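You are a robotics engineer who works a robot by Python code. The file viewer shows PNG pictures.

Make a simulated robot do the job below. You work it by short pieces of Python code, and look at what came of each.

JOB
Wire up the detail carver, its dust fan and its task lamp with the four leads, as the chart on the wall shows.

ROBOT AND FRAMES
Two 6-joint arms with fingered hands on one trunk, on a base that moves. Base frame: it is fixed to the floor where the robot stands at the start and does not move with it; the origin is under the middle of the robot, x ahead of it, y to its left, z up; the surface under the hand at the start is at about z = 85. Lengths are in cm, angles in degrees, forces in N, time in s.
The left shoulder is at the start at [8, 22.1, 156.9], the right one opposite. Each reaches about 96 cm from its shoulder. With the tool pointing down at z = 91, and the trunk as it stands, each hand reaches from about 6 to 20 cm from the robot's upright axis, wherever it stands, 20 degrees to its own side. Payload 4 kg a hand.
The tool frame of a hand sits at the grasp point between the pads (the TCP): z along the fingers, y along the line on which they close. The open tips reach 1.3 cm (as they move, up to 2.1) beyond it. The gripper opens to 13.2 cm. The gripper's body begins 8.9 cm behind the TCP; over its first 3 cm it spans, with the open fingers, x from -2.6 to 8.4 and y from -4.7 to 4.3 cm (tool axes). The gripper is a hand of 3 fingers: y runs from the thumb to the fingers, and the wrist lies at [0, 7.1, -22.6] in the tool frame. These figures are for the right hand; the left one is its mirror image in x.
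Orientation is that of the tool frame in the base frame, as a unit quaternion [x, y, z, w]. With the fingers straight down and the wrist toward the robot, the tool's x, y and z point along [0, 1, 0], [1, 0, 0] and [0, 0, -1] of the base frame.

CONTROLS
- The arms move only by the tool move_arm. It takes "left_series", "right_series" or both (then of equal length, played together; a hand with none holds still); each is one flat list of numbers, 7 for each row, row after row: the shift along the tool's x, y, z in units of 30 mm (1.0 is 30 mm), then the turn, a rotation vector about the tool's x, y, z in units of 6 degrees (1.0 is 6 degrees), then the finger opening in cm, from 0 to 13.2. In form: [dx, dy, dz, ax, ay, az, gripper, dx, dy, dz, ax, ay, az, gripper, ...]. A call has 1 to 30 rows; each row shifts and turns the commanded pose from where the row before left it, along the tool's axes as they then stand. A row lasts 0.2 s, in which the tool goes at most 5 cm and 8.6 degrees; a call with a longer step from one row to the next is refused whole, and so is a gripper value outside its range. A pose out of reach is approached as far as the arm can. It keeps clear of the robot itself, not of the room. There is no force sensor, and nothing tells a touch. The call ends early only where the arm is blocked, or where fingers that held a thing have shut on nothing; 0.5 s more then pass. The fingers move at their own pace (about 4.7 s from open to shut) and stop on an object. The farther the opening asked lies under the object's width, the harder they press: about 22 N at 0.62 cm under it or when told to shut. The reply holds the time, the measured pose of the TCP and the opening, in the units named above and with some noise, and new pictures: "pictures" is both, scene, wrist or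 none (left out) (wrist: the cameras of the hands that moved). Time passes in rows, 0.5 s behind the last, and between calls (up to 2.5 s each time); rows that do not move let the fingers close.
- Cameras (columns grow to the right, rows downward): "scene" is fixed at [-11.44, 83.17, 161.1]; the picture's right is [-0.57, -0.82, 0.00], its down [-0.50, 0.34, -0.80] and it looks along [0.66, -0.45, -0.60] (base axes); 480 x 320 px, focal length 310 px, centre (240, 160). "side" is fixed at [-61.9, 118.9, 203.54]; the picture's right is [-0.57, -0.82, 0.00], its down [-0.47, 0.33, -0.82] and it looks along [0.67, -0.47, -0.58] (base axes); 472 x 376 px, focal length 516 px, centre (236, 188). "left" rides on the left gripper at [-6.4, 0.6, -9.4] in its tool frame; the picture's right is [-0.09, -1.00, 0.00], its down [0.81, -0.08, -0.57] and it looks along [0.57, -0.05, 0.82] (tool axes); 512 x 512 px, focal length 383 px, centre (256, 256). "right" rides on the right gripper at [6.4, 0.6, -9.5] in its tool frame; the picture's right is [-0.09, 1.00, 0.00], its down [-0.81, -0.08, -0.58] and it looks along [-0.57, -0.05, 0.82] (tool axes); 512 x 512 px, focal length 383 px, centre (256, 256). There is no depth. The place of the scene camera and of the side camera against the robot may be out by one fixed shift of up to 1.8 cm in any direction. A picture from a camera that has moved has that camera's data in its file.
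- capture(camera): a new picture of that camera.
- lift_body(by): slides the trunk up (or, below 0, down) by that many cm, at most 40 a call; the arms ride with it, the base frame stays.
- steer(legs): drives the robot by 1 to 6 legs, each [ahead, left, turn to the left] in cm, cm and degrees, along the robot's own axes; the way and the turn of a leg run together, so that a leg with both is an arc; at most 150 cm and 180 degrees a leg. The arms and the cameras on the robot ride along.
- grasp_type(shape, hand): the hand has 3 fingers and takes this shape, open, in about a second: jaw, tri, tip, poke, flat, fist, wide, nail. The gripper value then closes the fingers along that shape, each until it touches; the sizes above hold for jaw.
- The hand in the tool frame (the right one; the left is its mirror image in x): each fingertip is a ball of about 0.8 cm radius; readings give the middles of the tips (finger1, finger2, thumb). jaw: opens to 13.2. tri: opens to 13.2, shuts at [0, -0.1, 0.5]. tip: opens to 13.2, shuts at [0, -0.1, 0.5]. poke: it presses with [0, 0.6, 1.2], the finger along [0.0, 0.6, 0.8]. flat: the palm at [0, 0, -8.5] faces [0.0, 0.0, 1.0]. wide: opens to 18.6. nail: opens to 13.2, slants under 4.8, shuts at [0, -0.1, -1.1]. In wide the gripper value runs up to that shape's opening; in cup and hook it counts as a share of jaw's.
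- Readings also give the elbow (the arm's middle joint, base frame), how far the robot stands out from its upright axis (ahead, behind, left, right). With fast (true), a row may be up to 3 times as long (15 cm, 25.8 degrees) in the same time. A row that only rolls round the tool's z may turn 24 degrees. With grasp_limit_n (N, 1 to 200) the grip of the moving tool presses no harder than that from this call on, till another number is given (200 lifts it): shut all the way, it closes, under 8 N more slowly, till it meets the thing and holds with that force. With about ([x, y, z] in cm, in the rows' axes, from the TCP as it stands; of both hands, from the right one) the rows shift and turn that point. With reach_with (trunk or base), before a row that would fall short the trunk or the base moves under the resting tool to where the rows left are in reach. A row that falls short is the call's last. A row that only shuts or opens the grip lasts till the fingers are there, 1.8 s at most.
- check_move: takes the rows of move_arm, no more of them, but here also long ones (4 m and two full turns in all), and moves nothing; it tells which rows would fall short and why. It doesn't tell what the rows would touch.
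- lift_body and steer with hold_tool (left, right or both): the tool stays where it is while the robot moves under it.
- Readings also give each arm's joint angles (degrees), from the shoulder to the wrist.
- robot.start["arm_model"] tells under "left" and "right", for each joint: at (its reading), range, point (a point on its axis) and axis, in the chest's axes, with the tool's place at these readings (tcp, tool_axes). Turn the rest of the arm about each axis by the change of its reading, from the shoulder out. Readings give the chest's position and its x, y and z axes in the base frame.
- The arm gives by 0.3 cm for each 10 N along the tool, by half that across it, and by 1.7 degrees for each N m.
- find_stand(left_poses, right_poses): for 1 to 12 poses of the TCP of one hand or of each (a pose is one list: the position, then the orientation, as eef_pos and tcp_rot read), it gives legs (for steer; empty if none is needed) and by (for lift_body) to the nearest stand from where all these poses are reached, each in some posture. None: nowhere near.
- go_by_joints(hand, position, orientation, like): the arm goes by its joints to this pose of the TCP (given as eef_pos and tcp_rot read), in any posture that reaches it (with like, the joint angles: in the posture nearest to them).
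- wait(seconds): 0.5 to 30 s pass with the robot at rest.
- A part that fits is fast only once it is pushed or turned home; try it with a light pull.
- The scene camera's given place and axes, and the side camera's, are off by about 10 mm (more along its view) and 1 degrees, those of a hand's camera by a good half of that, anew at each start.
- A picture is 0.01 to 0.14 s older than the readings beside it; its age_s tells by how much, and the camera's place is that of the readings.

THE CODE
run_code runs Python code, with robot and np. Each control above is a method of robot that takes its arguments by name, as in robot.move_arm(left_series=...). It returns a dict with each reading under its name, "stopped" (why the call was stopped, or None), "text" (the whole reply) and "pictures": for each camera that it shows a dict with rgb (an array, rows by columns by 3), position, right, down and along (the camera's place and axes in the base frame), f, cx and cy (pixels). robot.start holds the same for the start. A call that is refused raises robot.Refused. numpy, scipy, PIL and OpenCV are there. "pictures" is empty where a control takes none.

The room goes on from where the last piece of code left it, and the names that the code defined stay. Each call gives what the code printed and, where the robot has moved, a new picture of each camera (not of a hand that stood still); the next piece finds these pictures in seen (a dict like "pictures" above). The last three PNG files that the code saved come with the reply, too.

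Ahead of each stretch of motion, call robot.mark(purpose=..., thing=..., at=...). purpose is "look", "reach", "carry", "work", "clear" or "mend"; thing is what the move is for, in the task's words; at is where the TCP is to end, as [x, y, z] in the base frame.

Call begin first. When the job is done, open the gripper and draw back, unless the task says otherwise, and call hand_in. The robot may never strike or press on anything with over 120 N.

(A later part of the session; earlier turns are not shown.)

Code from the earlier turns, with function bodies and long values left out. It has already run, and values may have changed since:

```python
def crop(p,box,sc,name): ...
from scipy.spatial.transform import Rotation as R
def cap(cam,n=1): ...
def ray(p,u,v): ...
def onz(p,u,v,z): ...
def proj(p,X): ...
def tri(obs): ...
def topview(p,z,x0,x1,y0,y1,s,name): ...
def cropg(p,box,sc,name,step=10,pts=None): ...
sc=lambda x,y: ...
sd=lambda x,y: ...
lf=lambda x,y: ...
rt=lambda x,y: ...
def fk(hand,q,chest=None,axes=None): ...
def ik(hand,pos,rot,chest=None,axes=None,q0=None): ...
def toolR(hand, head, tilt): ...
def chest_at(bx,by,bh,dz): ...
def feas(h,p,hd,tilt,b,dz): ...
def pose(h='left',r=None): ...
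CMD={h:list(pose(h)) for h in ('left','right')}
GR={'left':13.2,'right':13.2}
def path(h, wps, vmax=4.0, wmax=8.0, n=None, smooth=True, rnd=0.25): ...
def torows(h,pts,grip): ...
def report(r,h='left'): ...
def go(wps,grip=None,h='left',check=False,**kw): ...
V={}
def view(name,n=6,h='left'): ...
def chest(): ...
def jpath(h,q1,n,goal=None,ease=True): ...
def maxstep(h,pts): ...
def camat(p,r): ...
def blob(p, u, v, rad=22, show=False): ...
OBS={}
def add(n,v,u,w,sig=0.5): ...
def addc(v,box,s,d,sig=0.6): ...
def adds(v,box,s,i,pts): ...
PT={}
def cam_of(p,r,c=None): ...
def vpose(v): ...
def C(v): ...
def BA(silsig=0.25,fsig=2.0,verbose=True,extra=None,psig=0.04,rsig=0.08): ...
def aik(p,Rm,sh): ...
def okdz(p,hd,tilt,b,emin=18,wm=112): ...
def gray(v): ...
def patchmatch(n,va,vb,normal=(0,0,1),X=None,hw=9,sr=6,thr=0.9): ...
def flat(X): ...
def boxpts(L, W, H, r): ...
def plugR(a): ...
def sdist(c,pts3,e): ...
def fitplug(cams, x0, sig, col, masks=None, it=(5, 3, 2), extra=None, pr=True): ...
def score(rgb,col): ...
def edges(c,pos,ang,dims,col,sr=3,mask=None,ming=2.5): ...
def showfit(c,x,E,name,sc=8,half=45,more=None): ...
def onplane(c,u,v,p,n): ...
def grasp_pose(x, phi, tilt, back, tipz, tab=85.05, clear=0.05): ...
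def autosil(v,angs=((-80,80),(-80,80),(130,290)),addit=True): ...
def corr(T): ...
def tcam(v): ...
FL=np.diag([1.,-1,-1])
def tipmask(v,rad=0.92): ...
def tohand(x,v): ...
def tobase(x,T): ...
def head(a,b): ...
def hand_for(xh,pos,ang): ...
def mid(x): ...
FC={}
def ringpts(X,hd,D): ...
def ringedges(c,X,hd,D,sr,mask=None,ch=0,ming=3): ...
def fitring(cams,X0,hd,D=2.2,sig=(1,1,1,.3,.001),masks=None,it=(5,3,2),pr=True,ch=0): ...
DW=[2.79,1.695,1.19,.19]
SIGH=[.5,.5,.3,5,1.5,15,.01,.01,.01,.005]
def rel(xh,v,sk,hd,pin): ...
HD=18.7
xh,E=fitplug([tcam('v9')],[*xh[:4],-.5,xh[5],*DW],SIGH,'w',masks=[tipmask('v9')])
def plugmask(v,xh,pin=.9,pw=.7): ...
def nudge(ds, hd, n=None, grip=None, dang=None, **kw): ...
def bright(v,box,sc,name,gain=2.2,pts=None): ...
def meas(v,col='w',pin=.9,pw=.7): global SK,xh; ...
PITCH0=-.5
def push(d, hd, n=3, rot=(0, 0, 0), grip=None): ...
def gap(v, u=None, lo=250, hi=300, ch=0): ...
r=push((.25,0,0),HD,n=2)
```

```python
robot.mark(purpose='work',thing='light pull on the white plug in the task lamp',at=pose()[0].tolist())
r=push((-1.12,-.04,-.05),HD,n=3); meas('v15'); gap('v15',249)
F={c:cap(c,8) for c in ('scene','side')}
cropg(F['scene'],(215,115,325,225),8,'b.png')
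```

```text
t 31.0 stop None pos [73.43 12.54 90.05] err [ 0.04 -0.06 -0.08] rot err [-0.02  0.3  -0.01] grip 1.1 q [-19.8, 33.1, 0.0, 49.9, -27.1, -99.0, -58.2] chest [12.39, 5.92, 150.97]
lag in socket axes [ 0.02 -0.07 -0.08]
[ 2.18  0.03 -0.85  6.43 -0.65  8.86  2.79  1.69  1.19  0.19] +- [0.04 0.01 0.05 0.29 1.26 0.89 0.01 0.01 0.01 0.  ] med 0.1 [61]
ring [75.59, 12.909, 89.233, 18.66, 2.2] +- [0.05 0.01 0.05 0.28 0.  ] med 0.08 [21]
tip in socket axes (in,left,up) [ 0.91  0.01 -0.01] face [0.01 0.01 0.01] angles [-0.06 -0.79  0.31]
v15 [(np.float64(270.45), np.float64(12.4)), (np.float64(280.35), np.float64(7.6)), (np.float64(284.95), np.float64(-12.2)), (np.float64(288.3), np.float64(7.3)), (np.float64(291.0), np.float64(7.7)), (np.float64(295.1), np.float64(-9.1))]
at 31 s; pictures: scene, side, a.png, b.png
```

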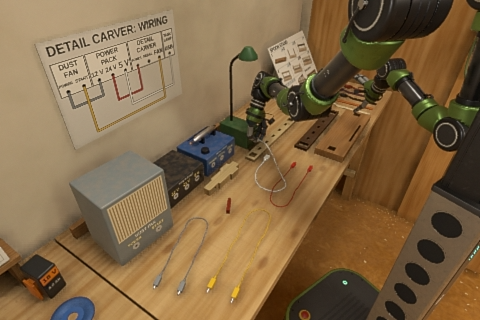

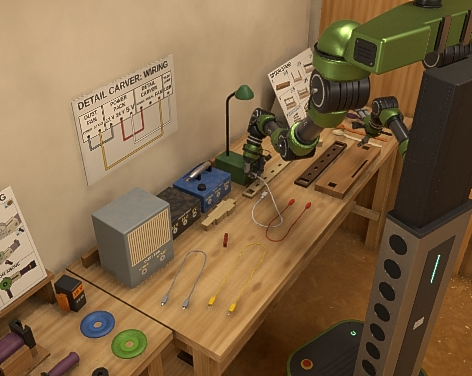

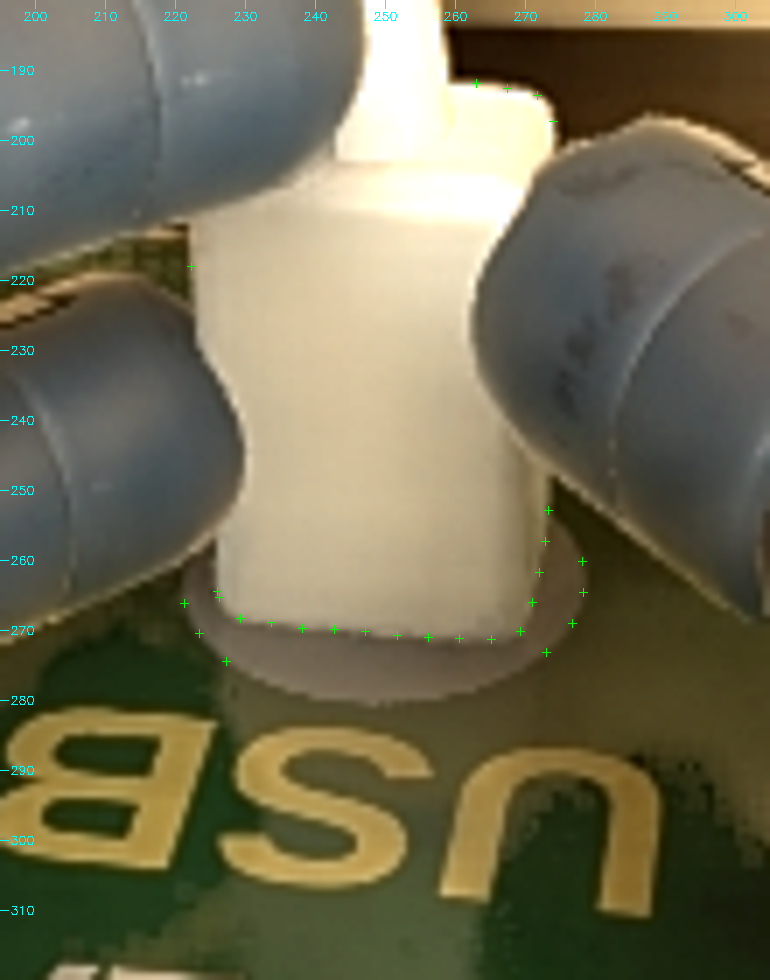

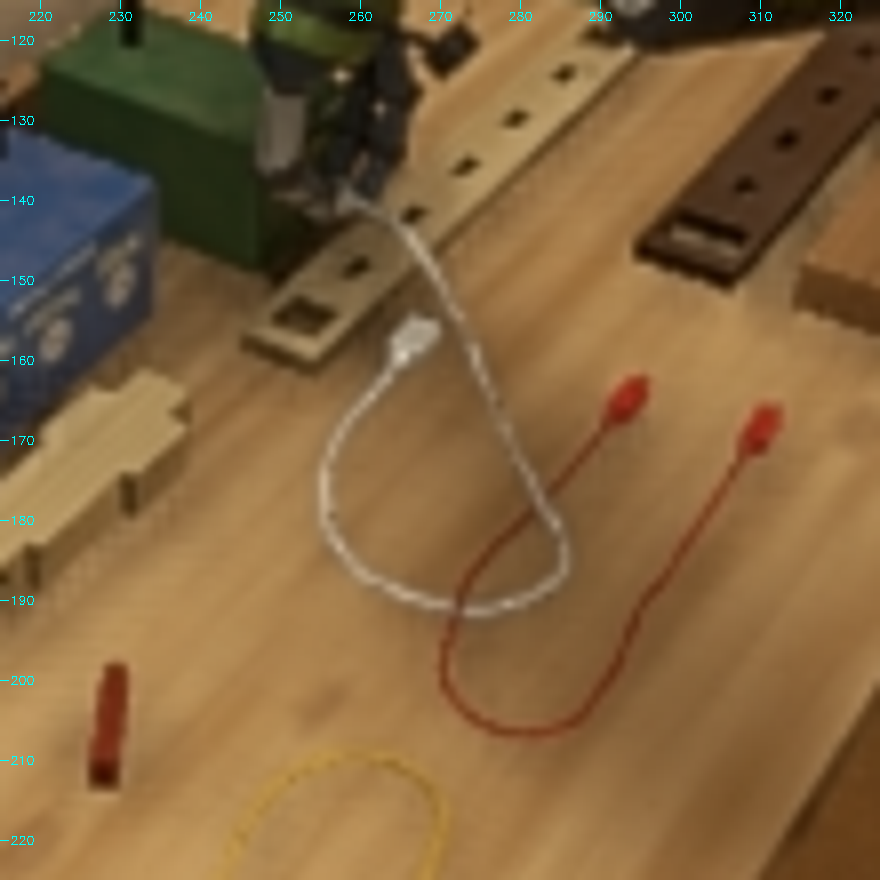

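```python
r=push((-.22,0,0),HD,n=1); meas('v16'); gap('v16',249)
p=onz(C('v8'),343,83,86.2)
xw1,E=fitplug([C('v8')],[*p[:2],85.7,-72,0,0,*DW],[.5,.5,.5,10,.5,.5,.01,.01,.01,.005],'w',it=(8,5,3,2))
def meet(ca,uva,cb,polyb):
    # 3D point: ray of ca through uva nearest to a polyline seen by cb
    o,d=ray(ca,*uva); ts=np.arange(4,40,.05); X=o+ts[:,None]*d; X=X[X[:,2]>85]; uv=proj(cb,X)
    pb=np.concatenate([np.linspace(polyb[i],polyb[i+1],40) for i in range(len(polyb)-1)]); dd=np.linalg.norm(uv[:,None]-pb,axis=2).min(1); return X[dd.argmin()],dd.min().round(1)
poly=np.array([(375,212),(405,232),(440,285),(475,350),(510,430),(545,495),(566,555)])/8+[215,115]
for uv in [(252,130),(260,80),(274,35),(292,0)]: print(meet(C('v16'),uv,FC['scene'],poly))
for q in poly[2:]: print([onz(FC['scene'],*q,z) for z in (85.4,87,88.5)])
G=grasp_pose(xw1,6.5,1.0,2.1,0.52,tab=85.07,clear=0.02); print(G[0],[G[0]+G[1]@t for t in np.array([(1.2,2.15,.5),(-1.2,2.15,.5),(0,-2.15,.4),(1.2,3.5,-1.4),(1.2,4.9,-3.8)])])
```

```text
t 31.5 stop None pos [73.4  12.5  90.09] err [ 0.22 -0.03 -0.04] rot err [ 0.13 -0.01  0.24] grip 1.1 q [-20.0, 32.8, 0.0, 50.5, -27.2, -99.3, -58.0] chest [12.4, 6.01, 150.81]
lag in socket axes [ 0.2  -0.1  -0.04]
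[ 2.23  0.07 -0.9   6.77 -0.37  9.82  2.79  1.69  1.19  0.19] +- [0.04 0.01 0.05 0.31 1.25 0.92 0.01 0.01 0.01 0.  ] med 0.1 [61]
ring [75.591, 12.915, 89.241, 18.689, 2.2] +- [0.05 0.01 0.05 0.28 0.  ] med 0.08 [22]
tip in socket axes (in,left,up) [ 0.92  0.02 -0.01] face [ 0.02  0.01 -0.  ] angles [ 0.58 -0.22  1.31]
v16 [(np.float64(270.65), np.float64(13.9)), (np.float64(280.95), np.float64(8.6)), (np.float64(285.05), np.float64(-13.8)), (np.float64(288.3), np.float64(9.3)), (np.float64(291.0), np.float64(5.6)), (np.float64(295.0), np.float64(-9.8))]
[ 65.76  12.76  85.61 -65.3   -0.29  -0.3    2.78   1.7    1.19   0.19] +- [0.01 0.02 0.06 0.19 0.46 0.44 0.01 0.01 0.01 0.  ] med 0.1 [155]
(array([70.83, 11.4 , 88.92]), np.float64(0.0))
(array([69.41, 11.17, 88.72]), np.float64(0.1))
(array([68.27, 11.12, 88.01]), np.float64(0.0))
(array([67.32, 11.3 , 87.76]), np.float64(0.0))
[array([68.36,  9.54, 85.4 ]), array([66.69, 11.05, 87.  ]), array([65.12, 12.46, 88.5 ])]
[array([62.97, 11.72, 85.4 ]), array([61.41, 13.17, 87.  ]), array([59.95, 14.54, 88.5 ])]
[array([57.06, 14.51, 85.4 ]), array([55.63, 15.91, 87.  ]), array([54.29, 17.22, 88.5 ])]
[array([52.43, 16.37, 85.4 ]), array([51.09, 17.73, 87.  ]), array([49.84, 19.  , 88.5 ])]
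[array([48.7, 18.4, 85.4]), array([47.44, 19.72, 87.  ]), array([46.27, 20.95, 88.5 ])]
[64.88 14.67 86.43] [array([63.21, 12.85, 85.95]), array([62.46, 15.13, 85.91]), array([66.92, 15.34, 86.03]), array([61.92, 12.46, 87.85]), array([60.57, 12.07, 90.25])]
at 31 s; pictures: scene, side, a.png
```

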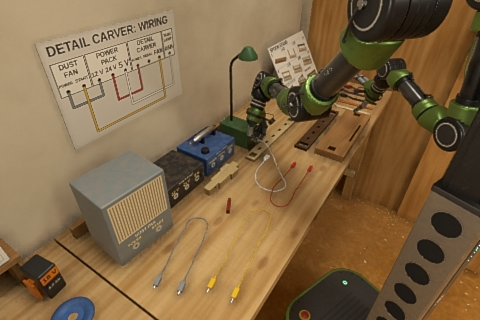

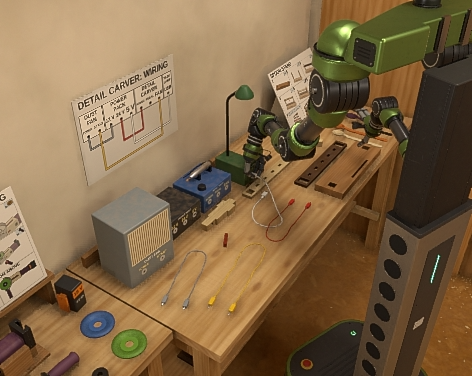

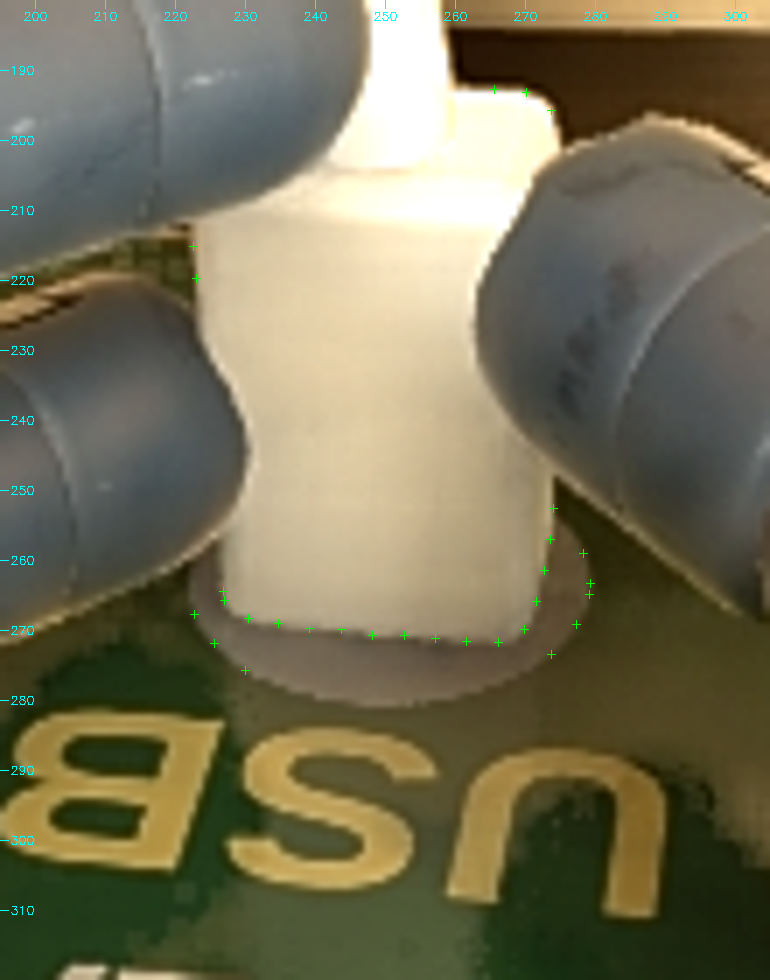

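```python
def release(hd,lag,grip=2.6):
    robot.mark(purpose='clear',thing='let go of the seated plug',at=(pose()[0]+[0,0,3]).tolist())
    return nudge([(lag,0,0),(lag,0,0)],hd,grip=[GR['left'],grip])
r=release(HD,.17); view('v17')
G=grasp_pose(xw1,6.5,1.0,2.1,0.52,tab=85.07,clear=0.02); f=plugR([xw1[3],0,0])
robot.mark(purpose='reach',thing='white lead, second plug',at=G[0].tolist())
p0,r0=CMD['left']
r=go([(p0+[-.3,-.1,3.0],r0),((G[0]-f[:,0]*1.0-f[:,1]*.25+[0,0,6]),toolR('left',-60,1)),(G[0]-f[:,0]*0.8-f[:,1]*.25+[0,0,2.6],G[1])],grip=2.6,vmax=3); view('v18')
xw1,E=fitplug([C('v18')],xw1,[.5,.5,.5,10,.5,.5,.01,.01,.01,.005],'w',it=(8,5,3,2),masks=[tipmask('v18')])
bright('v17',(195,180,305,320),7,'a.png',1.6)
```

```text
t 32.7 stop None pos [73.56 12.41 90.26] err [ 0.22 -0.18  0.13] rot err [0.   0.08 0.  ] grip 2.64 q [-19.9, 33.0, 0.0, 50.3, -27.2, -99.3, -58.1] chest [12.3, 5.98, 150.8]
t 35.7 stop None pos [64.18 15.21 89.09] err [-0.13 -0.09  0.06] rot err [-0.05 -0.09 -0.06] grip 2.62 q [-21.7, 3.0, 0.0, 90.2, -26.8, -62.4, -133.9] chest [12.1, 5.91, 150.91]
[ 65.78  12.61  85.68 -66.31  -0.27  -0.05   2.78   1.7    1.19   0.19] +- [0.02 0.04 0.06 0.22 0.49 0.42 0.01 0.01 0.01 0.  ] med 0.1 [122]
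at 36 s; pictures: scene, left, side, a.png
```

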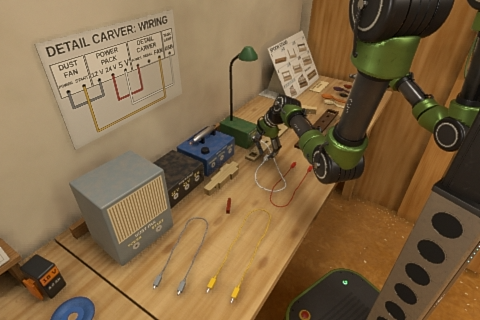

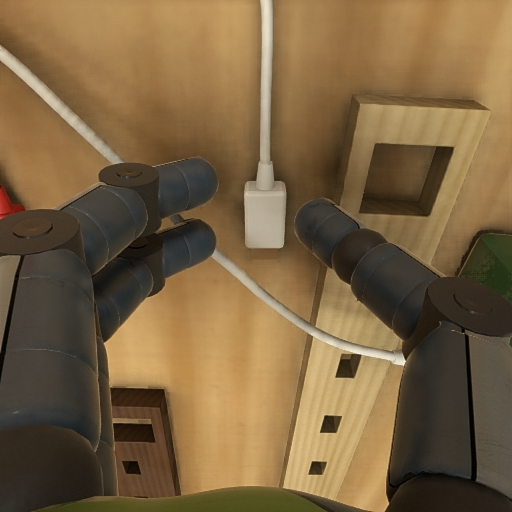

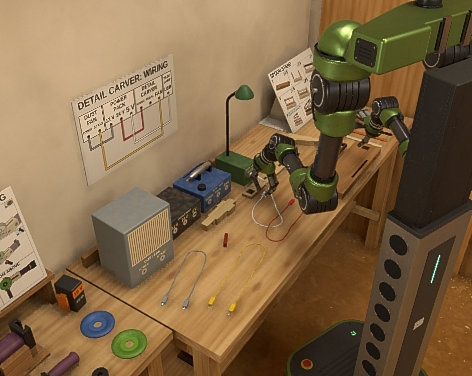

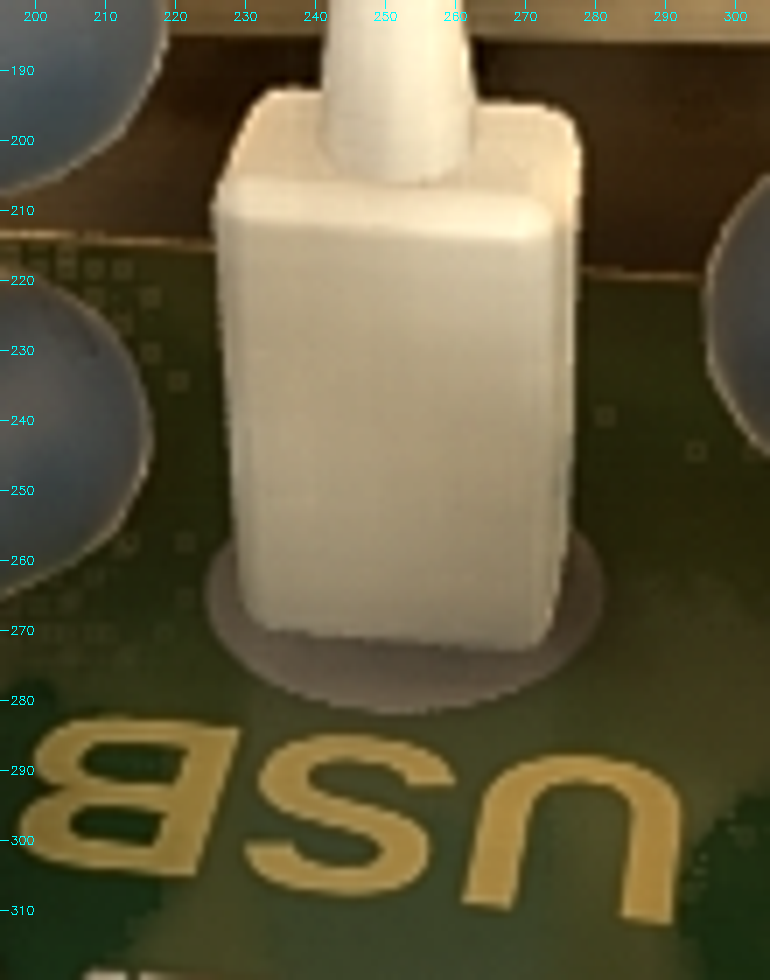

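```python
Q=plugR([xw1[3],0,0]); loc=lambda X:Q.T@(X-xw1[:3])
for uv in [(60,105),(115,160),(176,219),(220,259),(250,283),(290,316),(330,340)]:
    X,e=meet(C('v18'),uv,FC['scene'],poly); print(X,e,loc(X))
for uv in [(360,105),(343,195),(322,290)]: print('strip top',loc(onz(C('v18'),*uv,86.5)))
for uv in [(353,96),(337,190),(316,285)]: print('strip bottom',loc(onz(C('v18'),*uv,85.08)))
```

```text
[56.38 14.81 85.  ] 0.5 [-5.8  -7.73 -0.67]
[58.81 13.76 85.56] 0.0 [-3.85 -5.93 -0.12]
[61.76 12.99 86.92] 0.0 [-1.97 -3.54  1.24]
[63.7  13.12 88.67] 0.0 [-1.31 -1.7   2.99]
[62.57 18.84 96.65] 0.0 [-7.   -0.44 10.97]
[64.81 15.86 93.6 ] 0.0 [-3.36  0.42  7.92]
[69.55 11.02 88.83] 0.4 [2.96 2.81 3.15]
strip top [-6.18  3.14  0.82]
strip top [-2.79  3.02  0.82]
strip top [2.16 2.7  0.82]
strip bottom [-6.12  3.21 -0.6 ]
strip bottom [-2.29  3.09 -0.6 ]
strip bottom [ 3.08  2.69 -0.6 ]
at 36 s; pictures: none, as the robot has not moved
```

```python
G=grasp_pose(xw1,6.5,1.0,2.08,0.52,tab=85.07,clear=0.0); Gp=G[0]-Q[:,1]*.2
r=go([corr((Gp-Q[:,0]*.5+[0,0,.5],G[1])),corr((Gp,G[1]))],grip=2.2,n=4); view('v19')
x,E=fitplug([tcam('v19')],tohand(xw1,'v19'),[.5,.5,.5,5,.5,.5,.01,.01,.01,.005],'w',masks=[tipmask('v19')])
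t=(V['v19']['tips']@FL-x[:3])@plugR(x[3:6]); print(t)
if t[:,2].max()<0.65 and -1.3<t[1,0]<-0.8:
    r=go([CMD['left']],grip=0,n=1); view('v20',10); print(r['left_fingertips'])
    xh,E=fitplug([tcam('v20')],[2.2,.08,-.86,7,-.5,6,*DW],SIGH,'w',masks=[tipmask('v20')]); showfit(tcam('v20'),xh,E[0],'a.png',6,70)
```

```text
t 36.9 stop None pos [64.93 14.36 86.39] err [ 0.03 -0.17  0.04] rot err [-0.06  0.06  0.16] grip 2.21 q [-22.3, 5.0, 0.0, 83.4, -27.8, -58.3, -131.8] chest [12.09, 5.89, 150.91]
[ 1.92  0.31 -0.81  5.31 -1.19  0.16  2.79  1.7   1.19  0.19] +- [0.03 0.01 0.04 0.17 0.48 0.37 0.01 0.01 0.01 0.  ] med 0.1 [145]
[[-3.35 -1.93  0.27]
 [-0.92 -2.14  0.28]
 [-1.78  1.85  0.33]]
t 37.9 stop None pos [64.97 14.36 86.36] err [ 0.07 -0.17  0.01] rot err [-0.06  0.06  0.16] grip 1.3 q [-22.2, 5.0, 0.0, 83.3, -27.8, -58.2, -131.8] chest [12.12, 5.9, 150.91]
[[-1.19, 1.2, 0.41], [1.24, 1.3, 0.56], [0.04, -1.36, 0.31]]
[ 2.01  0.18 -0.66  7.51 -0.73  2.63  2.79  1.7   1.19  0.19] +- [0.05 0.01 0.06 0.36 1.37 1.12 0.01 0.01 0.01 0.  ] med 0.12 [58]
at 38 s; pictures: scene, left, side, a.png
```

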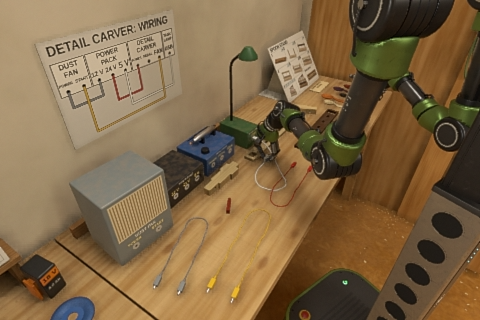

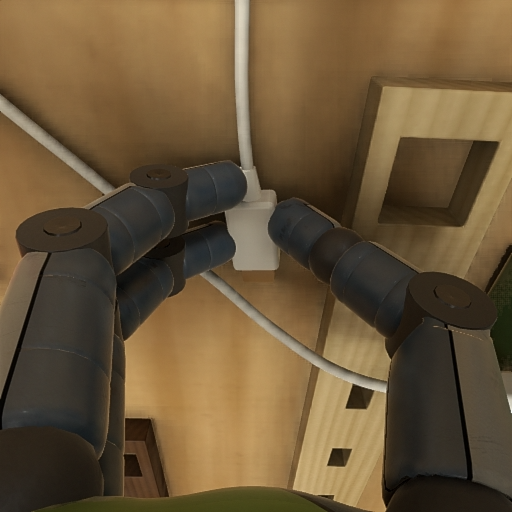

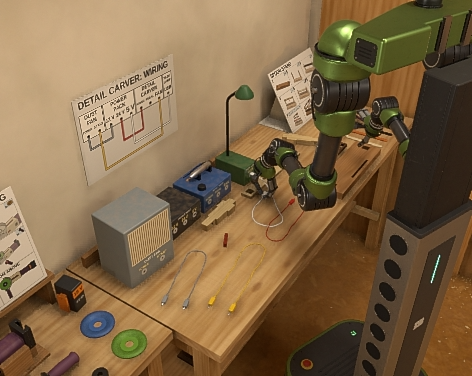

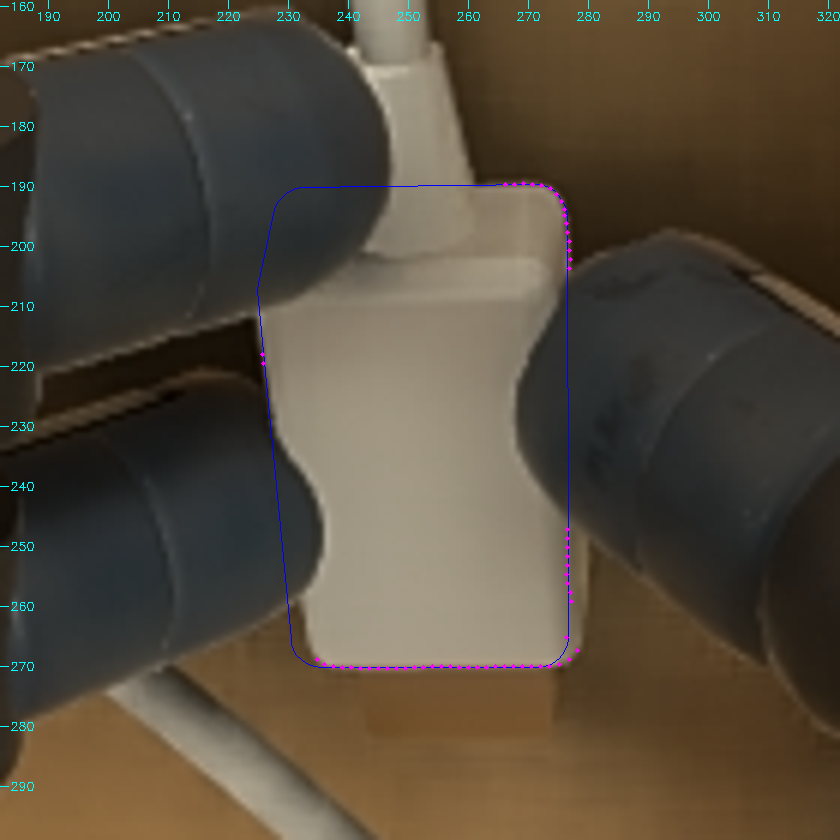

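```python
def handfit(v,col,D,starts=None):
    best=None
    for yw in (4,7,10,13):
        for ro in (0,6):
            x0=[2.15,2.15*np.tan(np.radians(yw))-.15,-.8,yw,PITCH0,ro,*D]; c=tcam(v)
            x,E=fitplug([c],x0,SIGH,col,masks=[tipmask(v)],it=(6,4,3,2),pr=False)
            e=sdist(c,boxpts(*x[6:])@plugR(x[3:6]).T+x[:3],E[0]); k=np.exp(-(e/.4)**2).sum()
            if best is None or k>best[0]: best=(k,x,E)
    print('in hand',best[1],'score',best[0].round(1),'tips',((V[v]['tips']@FL-best[1][:3])@plugR(best[1][3:6])).round(2).tolist())
    showfit(tcam(v),best[1],best[2][0],'a.png',6,70); return best[1]
xh=handfit('v20','w',DW)
def plen(pts,box,s):
    X=np.array([onz(FC['scene'],box[0]+a/s,box[1]+b/s,85.3) for a,b in pts]); return np.linalg.norm(np.diff(X,axis=0),axis=1).sum()
print('white',plen([(268,150),(215,270),(170,370),(100,500),(70,620),(100,700),(190,738),(290,700),(350,550),(385,410),(420,290),(482,175)],(245,150),13))
print('red',plen([(595,240),(520,340),(390,450),(325,550),(305,630),(350,700),(450,725),(540,690),(590,630),(640,535),(720,450),(812,300)],(245,150),13))
PEG0=[onz(FC['scene'],120+a/7,115+b/7,86.1) for a,b in [(766,581),(757,665)]]; print('peg',PEG0)
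SK=np.array([66.3,44.95,89.35]);HD=21.2;nn=plugR([HD,0,0])[:,0]
xb=tobase(xh,pose())
wp=[hand_for(xh,xb[:3]+[-.4,1.5,5],(xb[3]+5,0,xb[5])),hand_for(xh,(65.5,23,93),(-15,0,3)),hand_for(xh,(64,36,92.5),(24,0,0)),hand_for(xh,SK-nn*2.6,(HD,0,0))]
go(wp,check=True,vmax=3)
```

```text
in hand [ 2.04  0.31 -0.7  10.81 -0.26  6.23  2.79  1.69  1.19  0.19] score 59.9 tips [[-3.46, -0.84, 0.37], [-1.09, -1.41, 0.29], [-1.77, 1.44, 0.23]]
white 53.984036465872336
red 46.624891479220665
peg [array([54.12, 39.48, 86.1 ]), array([49.69, 42.94, 86.1 ])]
16 every row is in reach
left fingertips at the last pose, as now bent (base frame): [[60.9, 41.9, 89.7], [63.3, 42.2, 89.7], [61.6, 44.6, 89.7]]
at 38 s; pictures: scene, side, a.png
```

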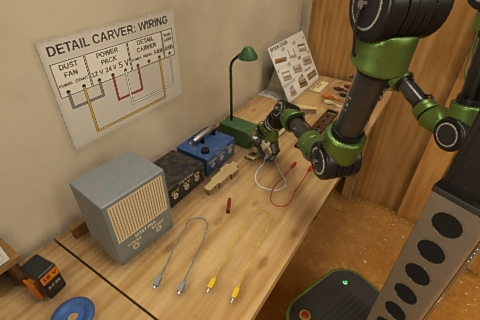

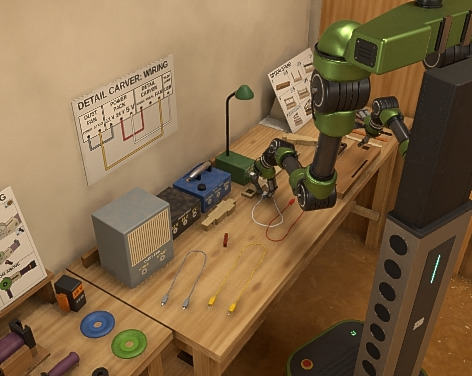

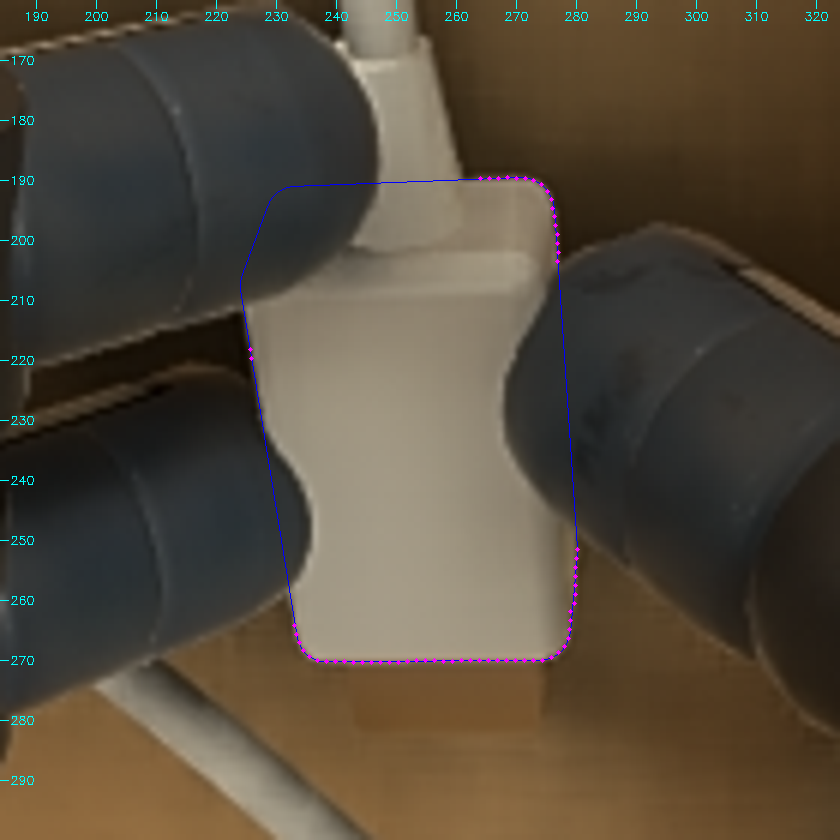

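```python
robot.mark(purpose='carry',thing='white lead to the power pack 5 V socket',at=hand_for(xh,SK,(HD,0,0))[0].tolist())
wp=[wp[0],wp[1],hand_for(xh,(65,35,93.5),(26,0,0))]
r=go(wp,vmax=3); view('v21')
def sceneshot(box=(140,110,330,310),s=5,name='b.png'):
    global F
    F={c:cap(c,8) for c in ('scene','side')}; cropg(F['scene'],box,s,name)
sceneshot((180,115,325,235),7)
```

```text
t 41.9 stop None pos [62.98 34.19 94.18] err [-0.1  -0.04 -0.  ] rot err [0.08 0.16 0.09] grip 1.35 q [1.7, 9.0, 0.0, 92.5, -34.7, -105.9, -84.5] chest [12.11, 5.94, 150.91]
at 42 s; pictures: scene, left, side, b.png
```

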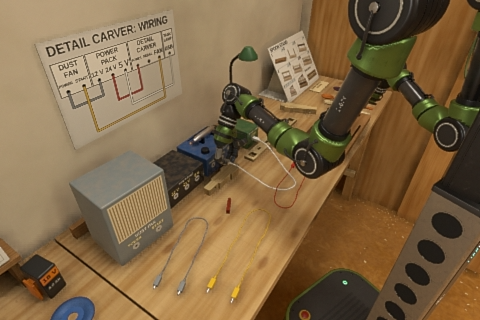

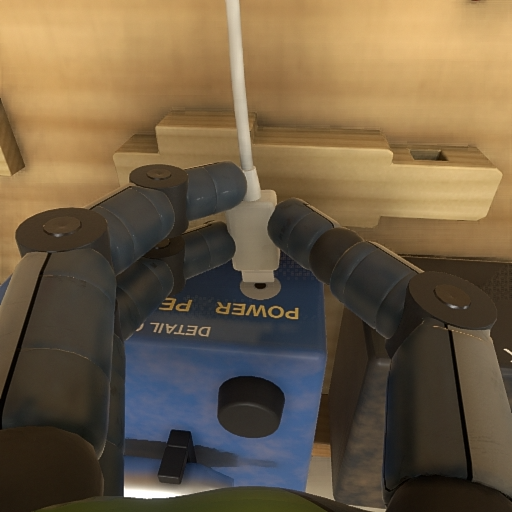

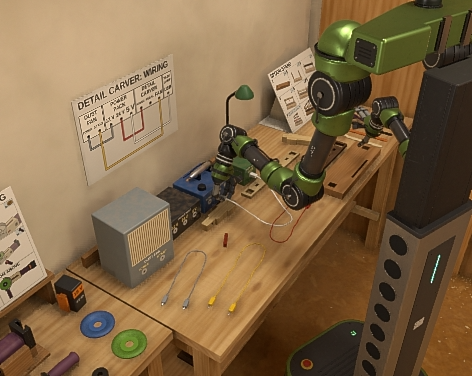

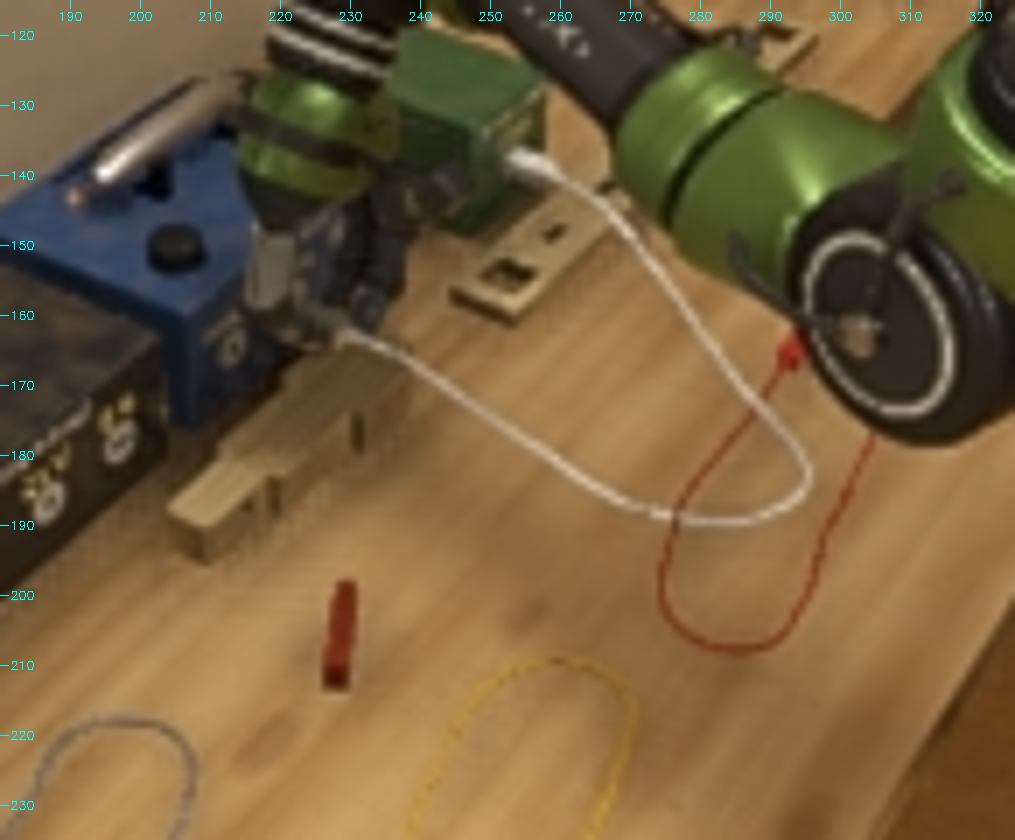

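```python
xh=handfit('v21','w',DW)
x,E=fitring([C('v21')],PT['cPOW'],21.2,masks=[plugmask('v21',xh)]); cPOW=x[:3]
SK=cPOW+PT['V5']-PT['cPOW']; print(SK)
r=go([hand_for(xh,SK-nn*2.9+[0.6,-1.5,1.2],(HD,0,0)),hand_for(xh,SK-nn*1.45,(HD,0,0))],vmax=2.5)
SK=meas('v22')
```

```text
in hand [ 2.03  0.3  -0.66 10.51  0.15  5.42  2.79  1.69  1.19  0.19] score 35.8 tips [[-3.44, -0.86, 0.34], [-1.07, -1.41, 0.23], [-1.77, 1.38, 0.27]]
ring [69.319, 36.367, 89.472, 21.139, 2.2] +- [0.06 0.02 0.07 0.28 0.  ] med 0.1 [43]
[66.01 44.96 89.52]
t 44.0 stop None pos [62.67 43.56 90.45] err [-0.02 -0.26  0.28] rot err [ 0.01 -0.27  0.01] grip 1.35 q [13.5, 9.9, 0.0, 84.8, -34.5, -91.3, -94.5] chest [12.26, 6.04, 150.71]
[ 2.01  0.3  -0.65 10.74 -0.37  6.52  2.79  1.69  1.19  0.19] +- [0.04 0.01 0.05 0.35 1.33 1.04 0.01 0.01 0.01 0.  ] med 0.1 [61]
ring [66.162, 45.058, 89.499, 21.018, 2.2] +- [0.03 0.01 0.03 0.25 0.  ] med 0.09 [53]
tip in socket axes (in,left,up) [-0.86 -0.27  0.31] face [-1.76 -0.27  0.32] angles [ 0.19 -0.29  1.01]
at 44 s; pictures: scene, left, side, a.png
```

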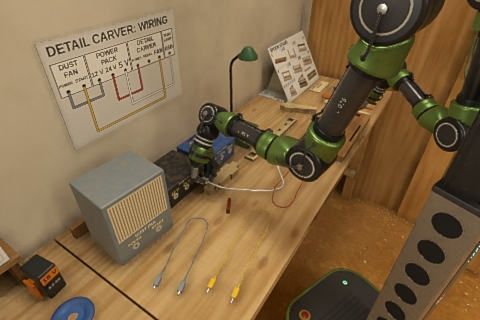

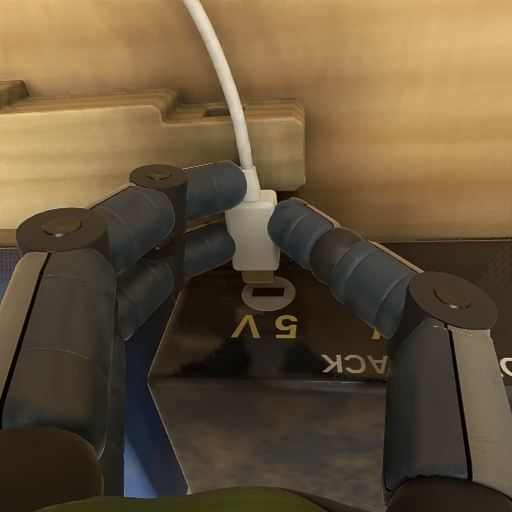

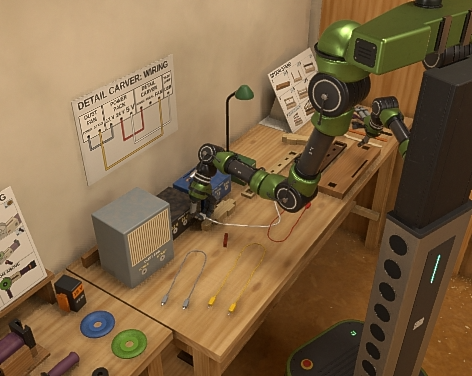

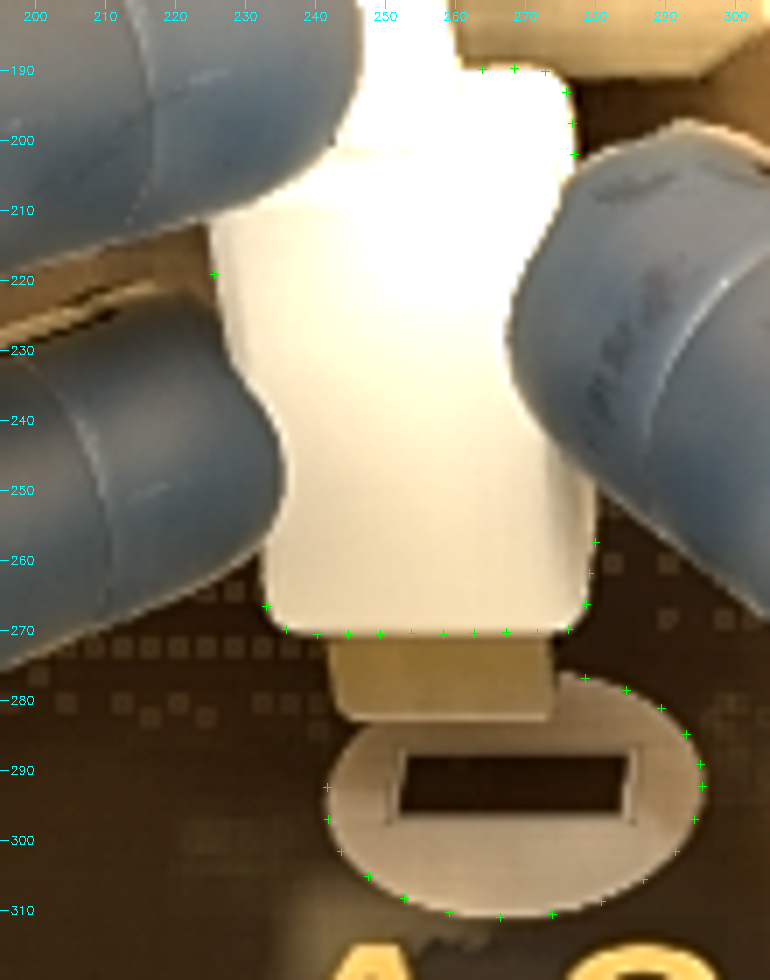

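```python
HD=21.1
robot.mark(purpose='work',thing='push the white plug into the 5 V socket',at=hand_for(xh,SK,(HD,0,0))[0].tolist())
r=push((.62,.27,-.30),HD,n=2,rot=(-.8,0,0)); SK=meas('v23')
```

```text
t 44.8 stop None pos [63.14 44.32 90.09] err [-0.03  0.01  0.22] rot err [0.06 0.07 0.12] grip 1.35 q [14.4, 10.8, 0.0, 83.1, -33.7, -90.3, -94.7] chest [12.29, 6.07, 150.71]
lag in socket axes [-0.03  0.02  0.22]
[ 2.01  0.3  -0.66 10.81 -0.41  6.67  2.79  1.7   1.19  0.19] +- [0.04 0.01 0.05 0.35 1.33 1.04 0.01 0.01 0.01 0.  ] med 0.02 [61]
ring [66.204, 45.335, 89.503, 21.006, 2.2] +- [0.03 0.01 0.03 0.23 0.  ] med 0.09 [53]
tip in socket axes (in,left,up) [-0.29  0.03 -0.08] face [-1.19  0.02 -0.07] angles [ 0.46 -0.64  0.52]
at 45 s; pictures: scene, left, side, a.png
```

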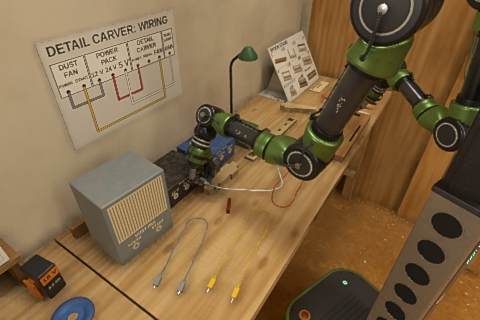

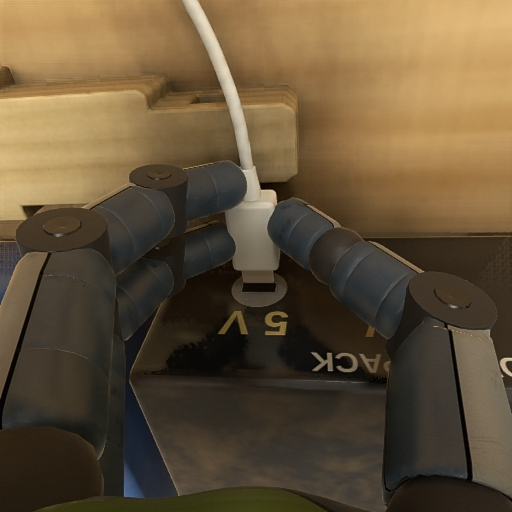

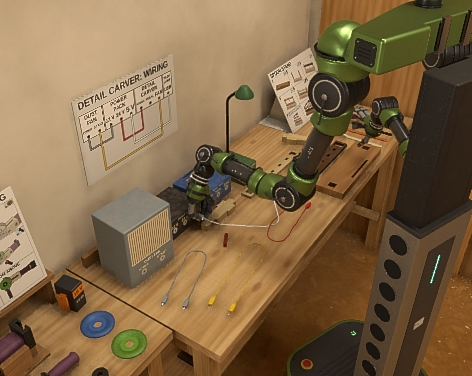

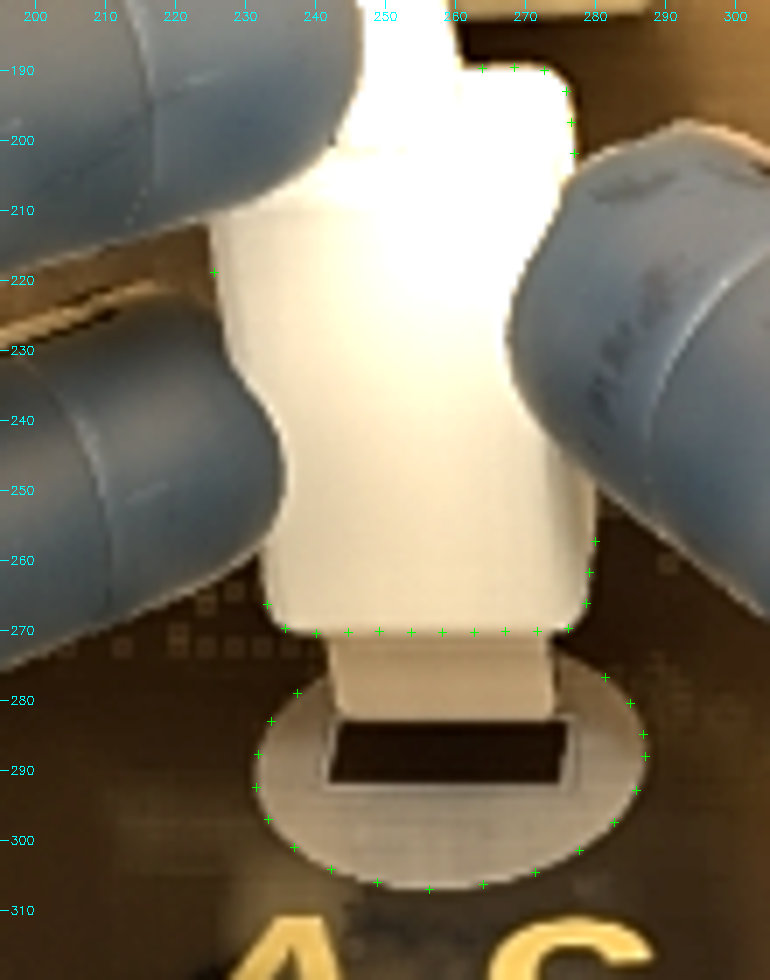

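```python
def relv(v):
    xb=tobase(xh,vpose(v)); return plugR([HD,0,0]).T@(xb[:3]-SK)
r=nudge([(.15,-.02,.06),(.35,-.02,.06),(.55,-.02,.06),(.8,-.02,.06)],HD); SK=meas('v24'); d=relv('v24')
if d[0]>-.68 and abs(d[1])<.1 and abs(d[2])<.12:
    r=push((-d[0]+.75,0,0.02),HD,n=5); SK=meas('v25'); gap('v25')
```

```text
t 46.0 stop None pos [63.64 44.46 89.94] err [-0.29 -0.12  0.01] rot err [0.05 0.19 0.11] grip 1.35 q [14.6, 11.9, 0.0, 81.5, -33.6, -89.9, -94.8] chest [12.07, 6.07, 150.9]
[ 2.01  0.27 -0.74 10.49 -0.99  6.65  2.79  1.7   1.19  0.19] +- [0.04 0.01 0.05 0.35 1.29 1.17 0.01 0.01 0.01 0.  ] med 0.12 [62]
ring [66.23, 45.23, 89.336, 21.062, 2.2] +- [0.03 0.01 0.03 0.24 0.  ] med 0.03 [46]
tip in socket axes (in,left,up) [ 0.23  0.04 -0.15] face [-0.67  0.04 -0.13] angles [ 0.07 -1.29  0.54]
at 46 s; pictures: scene, left, side, a.png
```

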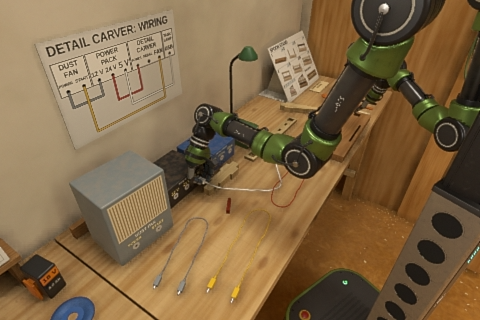

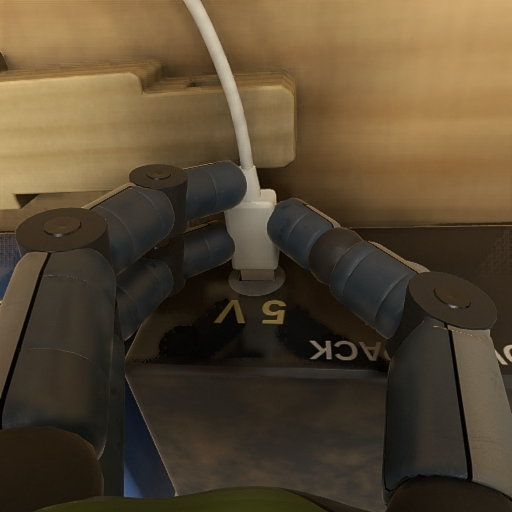

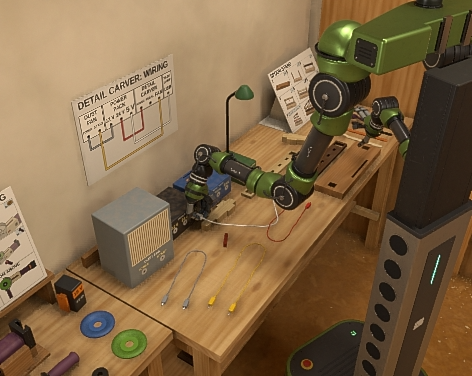

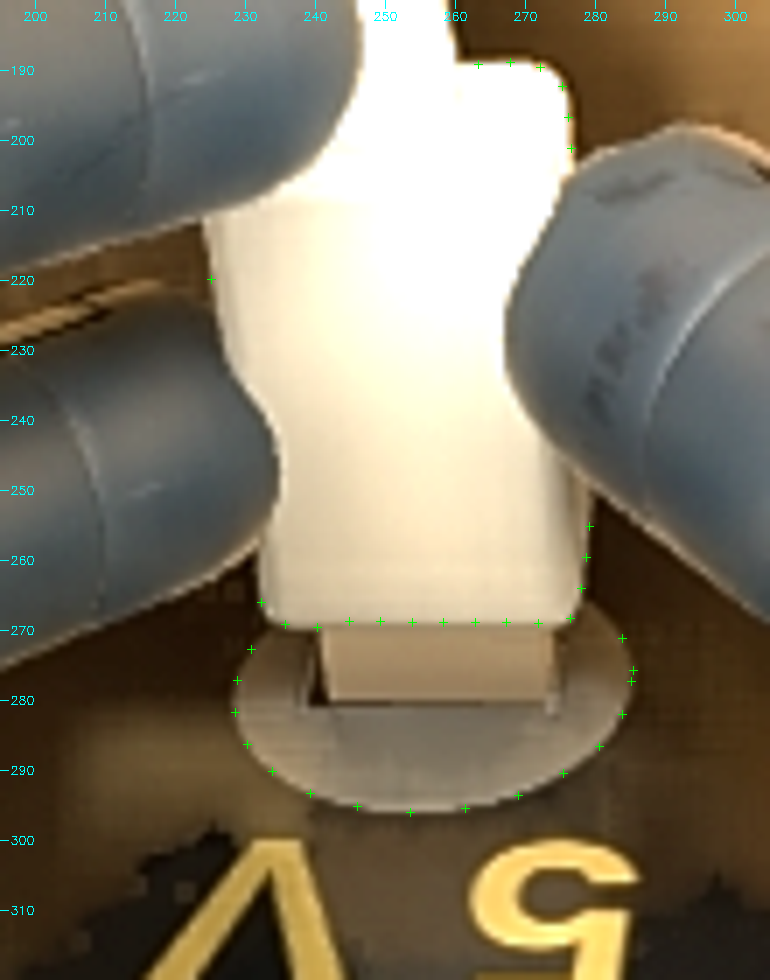

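```python
r=nudge([(.1,-.06,0),(.3,-.06,0),(.55,-.06,0)],HD); SK=meas('v25'); d=relv('v25')
if d[0]>-.55:
    r=push((-d[0]+.45,0,0.0),HD,n=4); SK=meas('v26'); gap('v26')
```

```text
t 46.9 stop None pos [63.93 44.47 89.89] err [-0.53 -0.25 -0.04] rot err [-0.1   0.51 -0.02] grip 1.39 q [14.6, 12.7, 0.0, 80.3, -33.6, -89.7, -94.8] chest [11.94, 5.98, 150.77]
[ 1.98  0.22 -0.67  9.92 -0.42  6.55  2.79  1.7   1.19  0.19] +- [0.04 0.01 0.05 0.37 1.33 1.15 0.01 0.01 0.01 0.  ] med 0.12 [59]
ring [66.206, 45.12, 89.349, 21.049, 2.2] +- [0.03 0.01 0.04 0.25 0.  ] med 0.1 [41]
tip in socket axes (in,left,up) [ 0.52 -0.01 -0.15] face [-0.38 -0.   -0.13] angles [-0.57 -1.02  0.41]
t 48.0 stop None pos [64.45 44.71 89.77] err [-0.78 -0.31 -0.16] rot err [-0.22  0.62 -0.03] grip 1.39 q [14.6, 13.9, 0.0, 78.4, -33.6, -89.5, -94.7] chest [11.85, 5.92, 150.73]
lag in socket axes [-0.84 -0.01 -0.16]
[ 1.93  0.22 -0.6  10.53  0.05  9.15  2.79  1.7   1.19  0.19] +- [0.05 0.01 0.06 0.38 1.36 1.16 0.01 0.01 0.01 0.  ] med 0.12 [59]
ring [66.227, 45.2, 89.287, 21.095, 2.2] +- [0.12 0.02 0.14 0.29 0.  ] med 0.07 [14]
tip in socket axes (in,left,up) [ 0.99 -0.01 -0.14] face [ 0.09 -0.01 -0.13] angles [ 0.08 -0.76  2.94]
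v26 [(np.float64(269.25), np.float64(13.8)), (np.float64(272.35), np.float64(-2.3)), (np.float64(274.05), np.float64(-2.2)), (np.float64(277.4), np.float64(-2.3)), (np.float64(280.05), np.float64(17.2))]
at 48 s; pictures: scene, left, side, a.png
```

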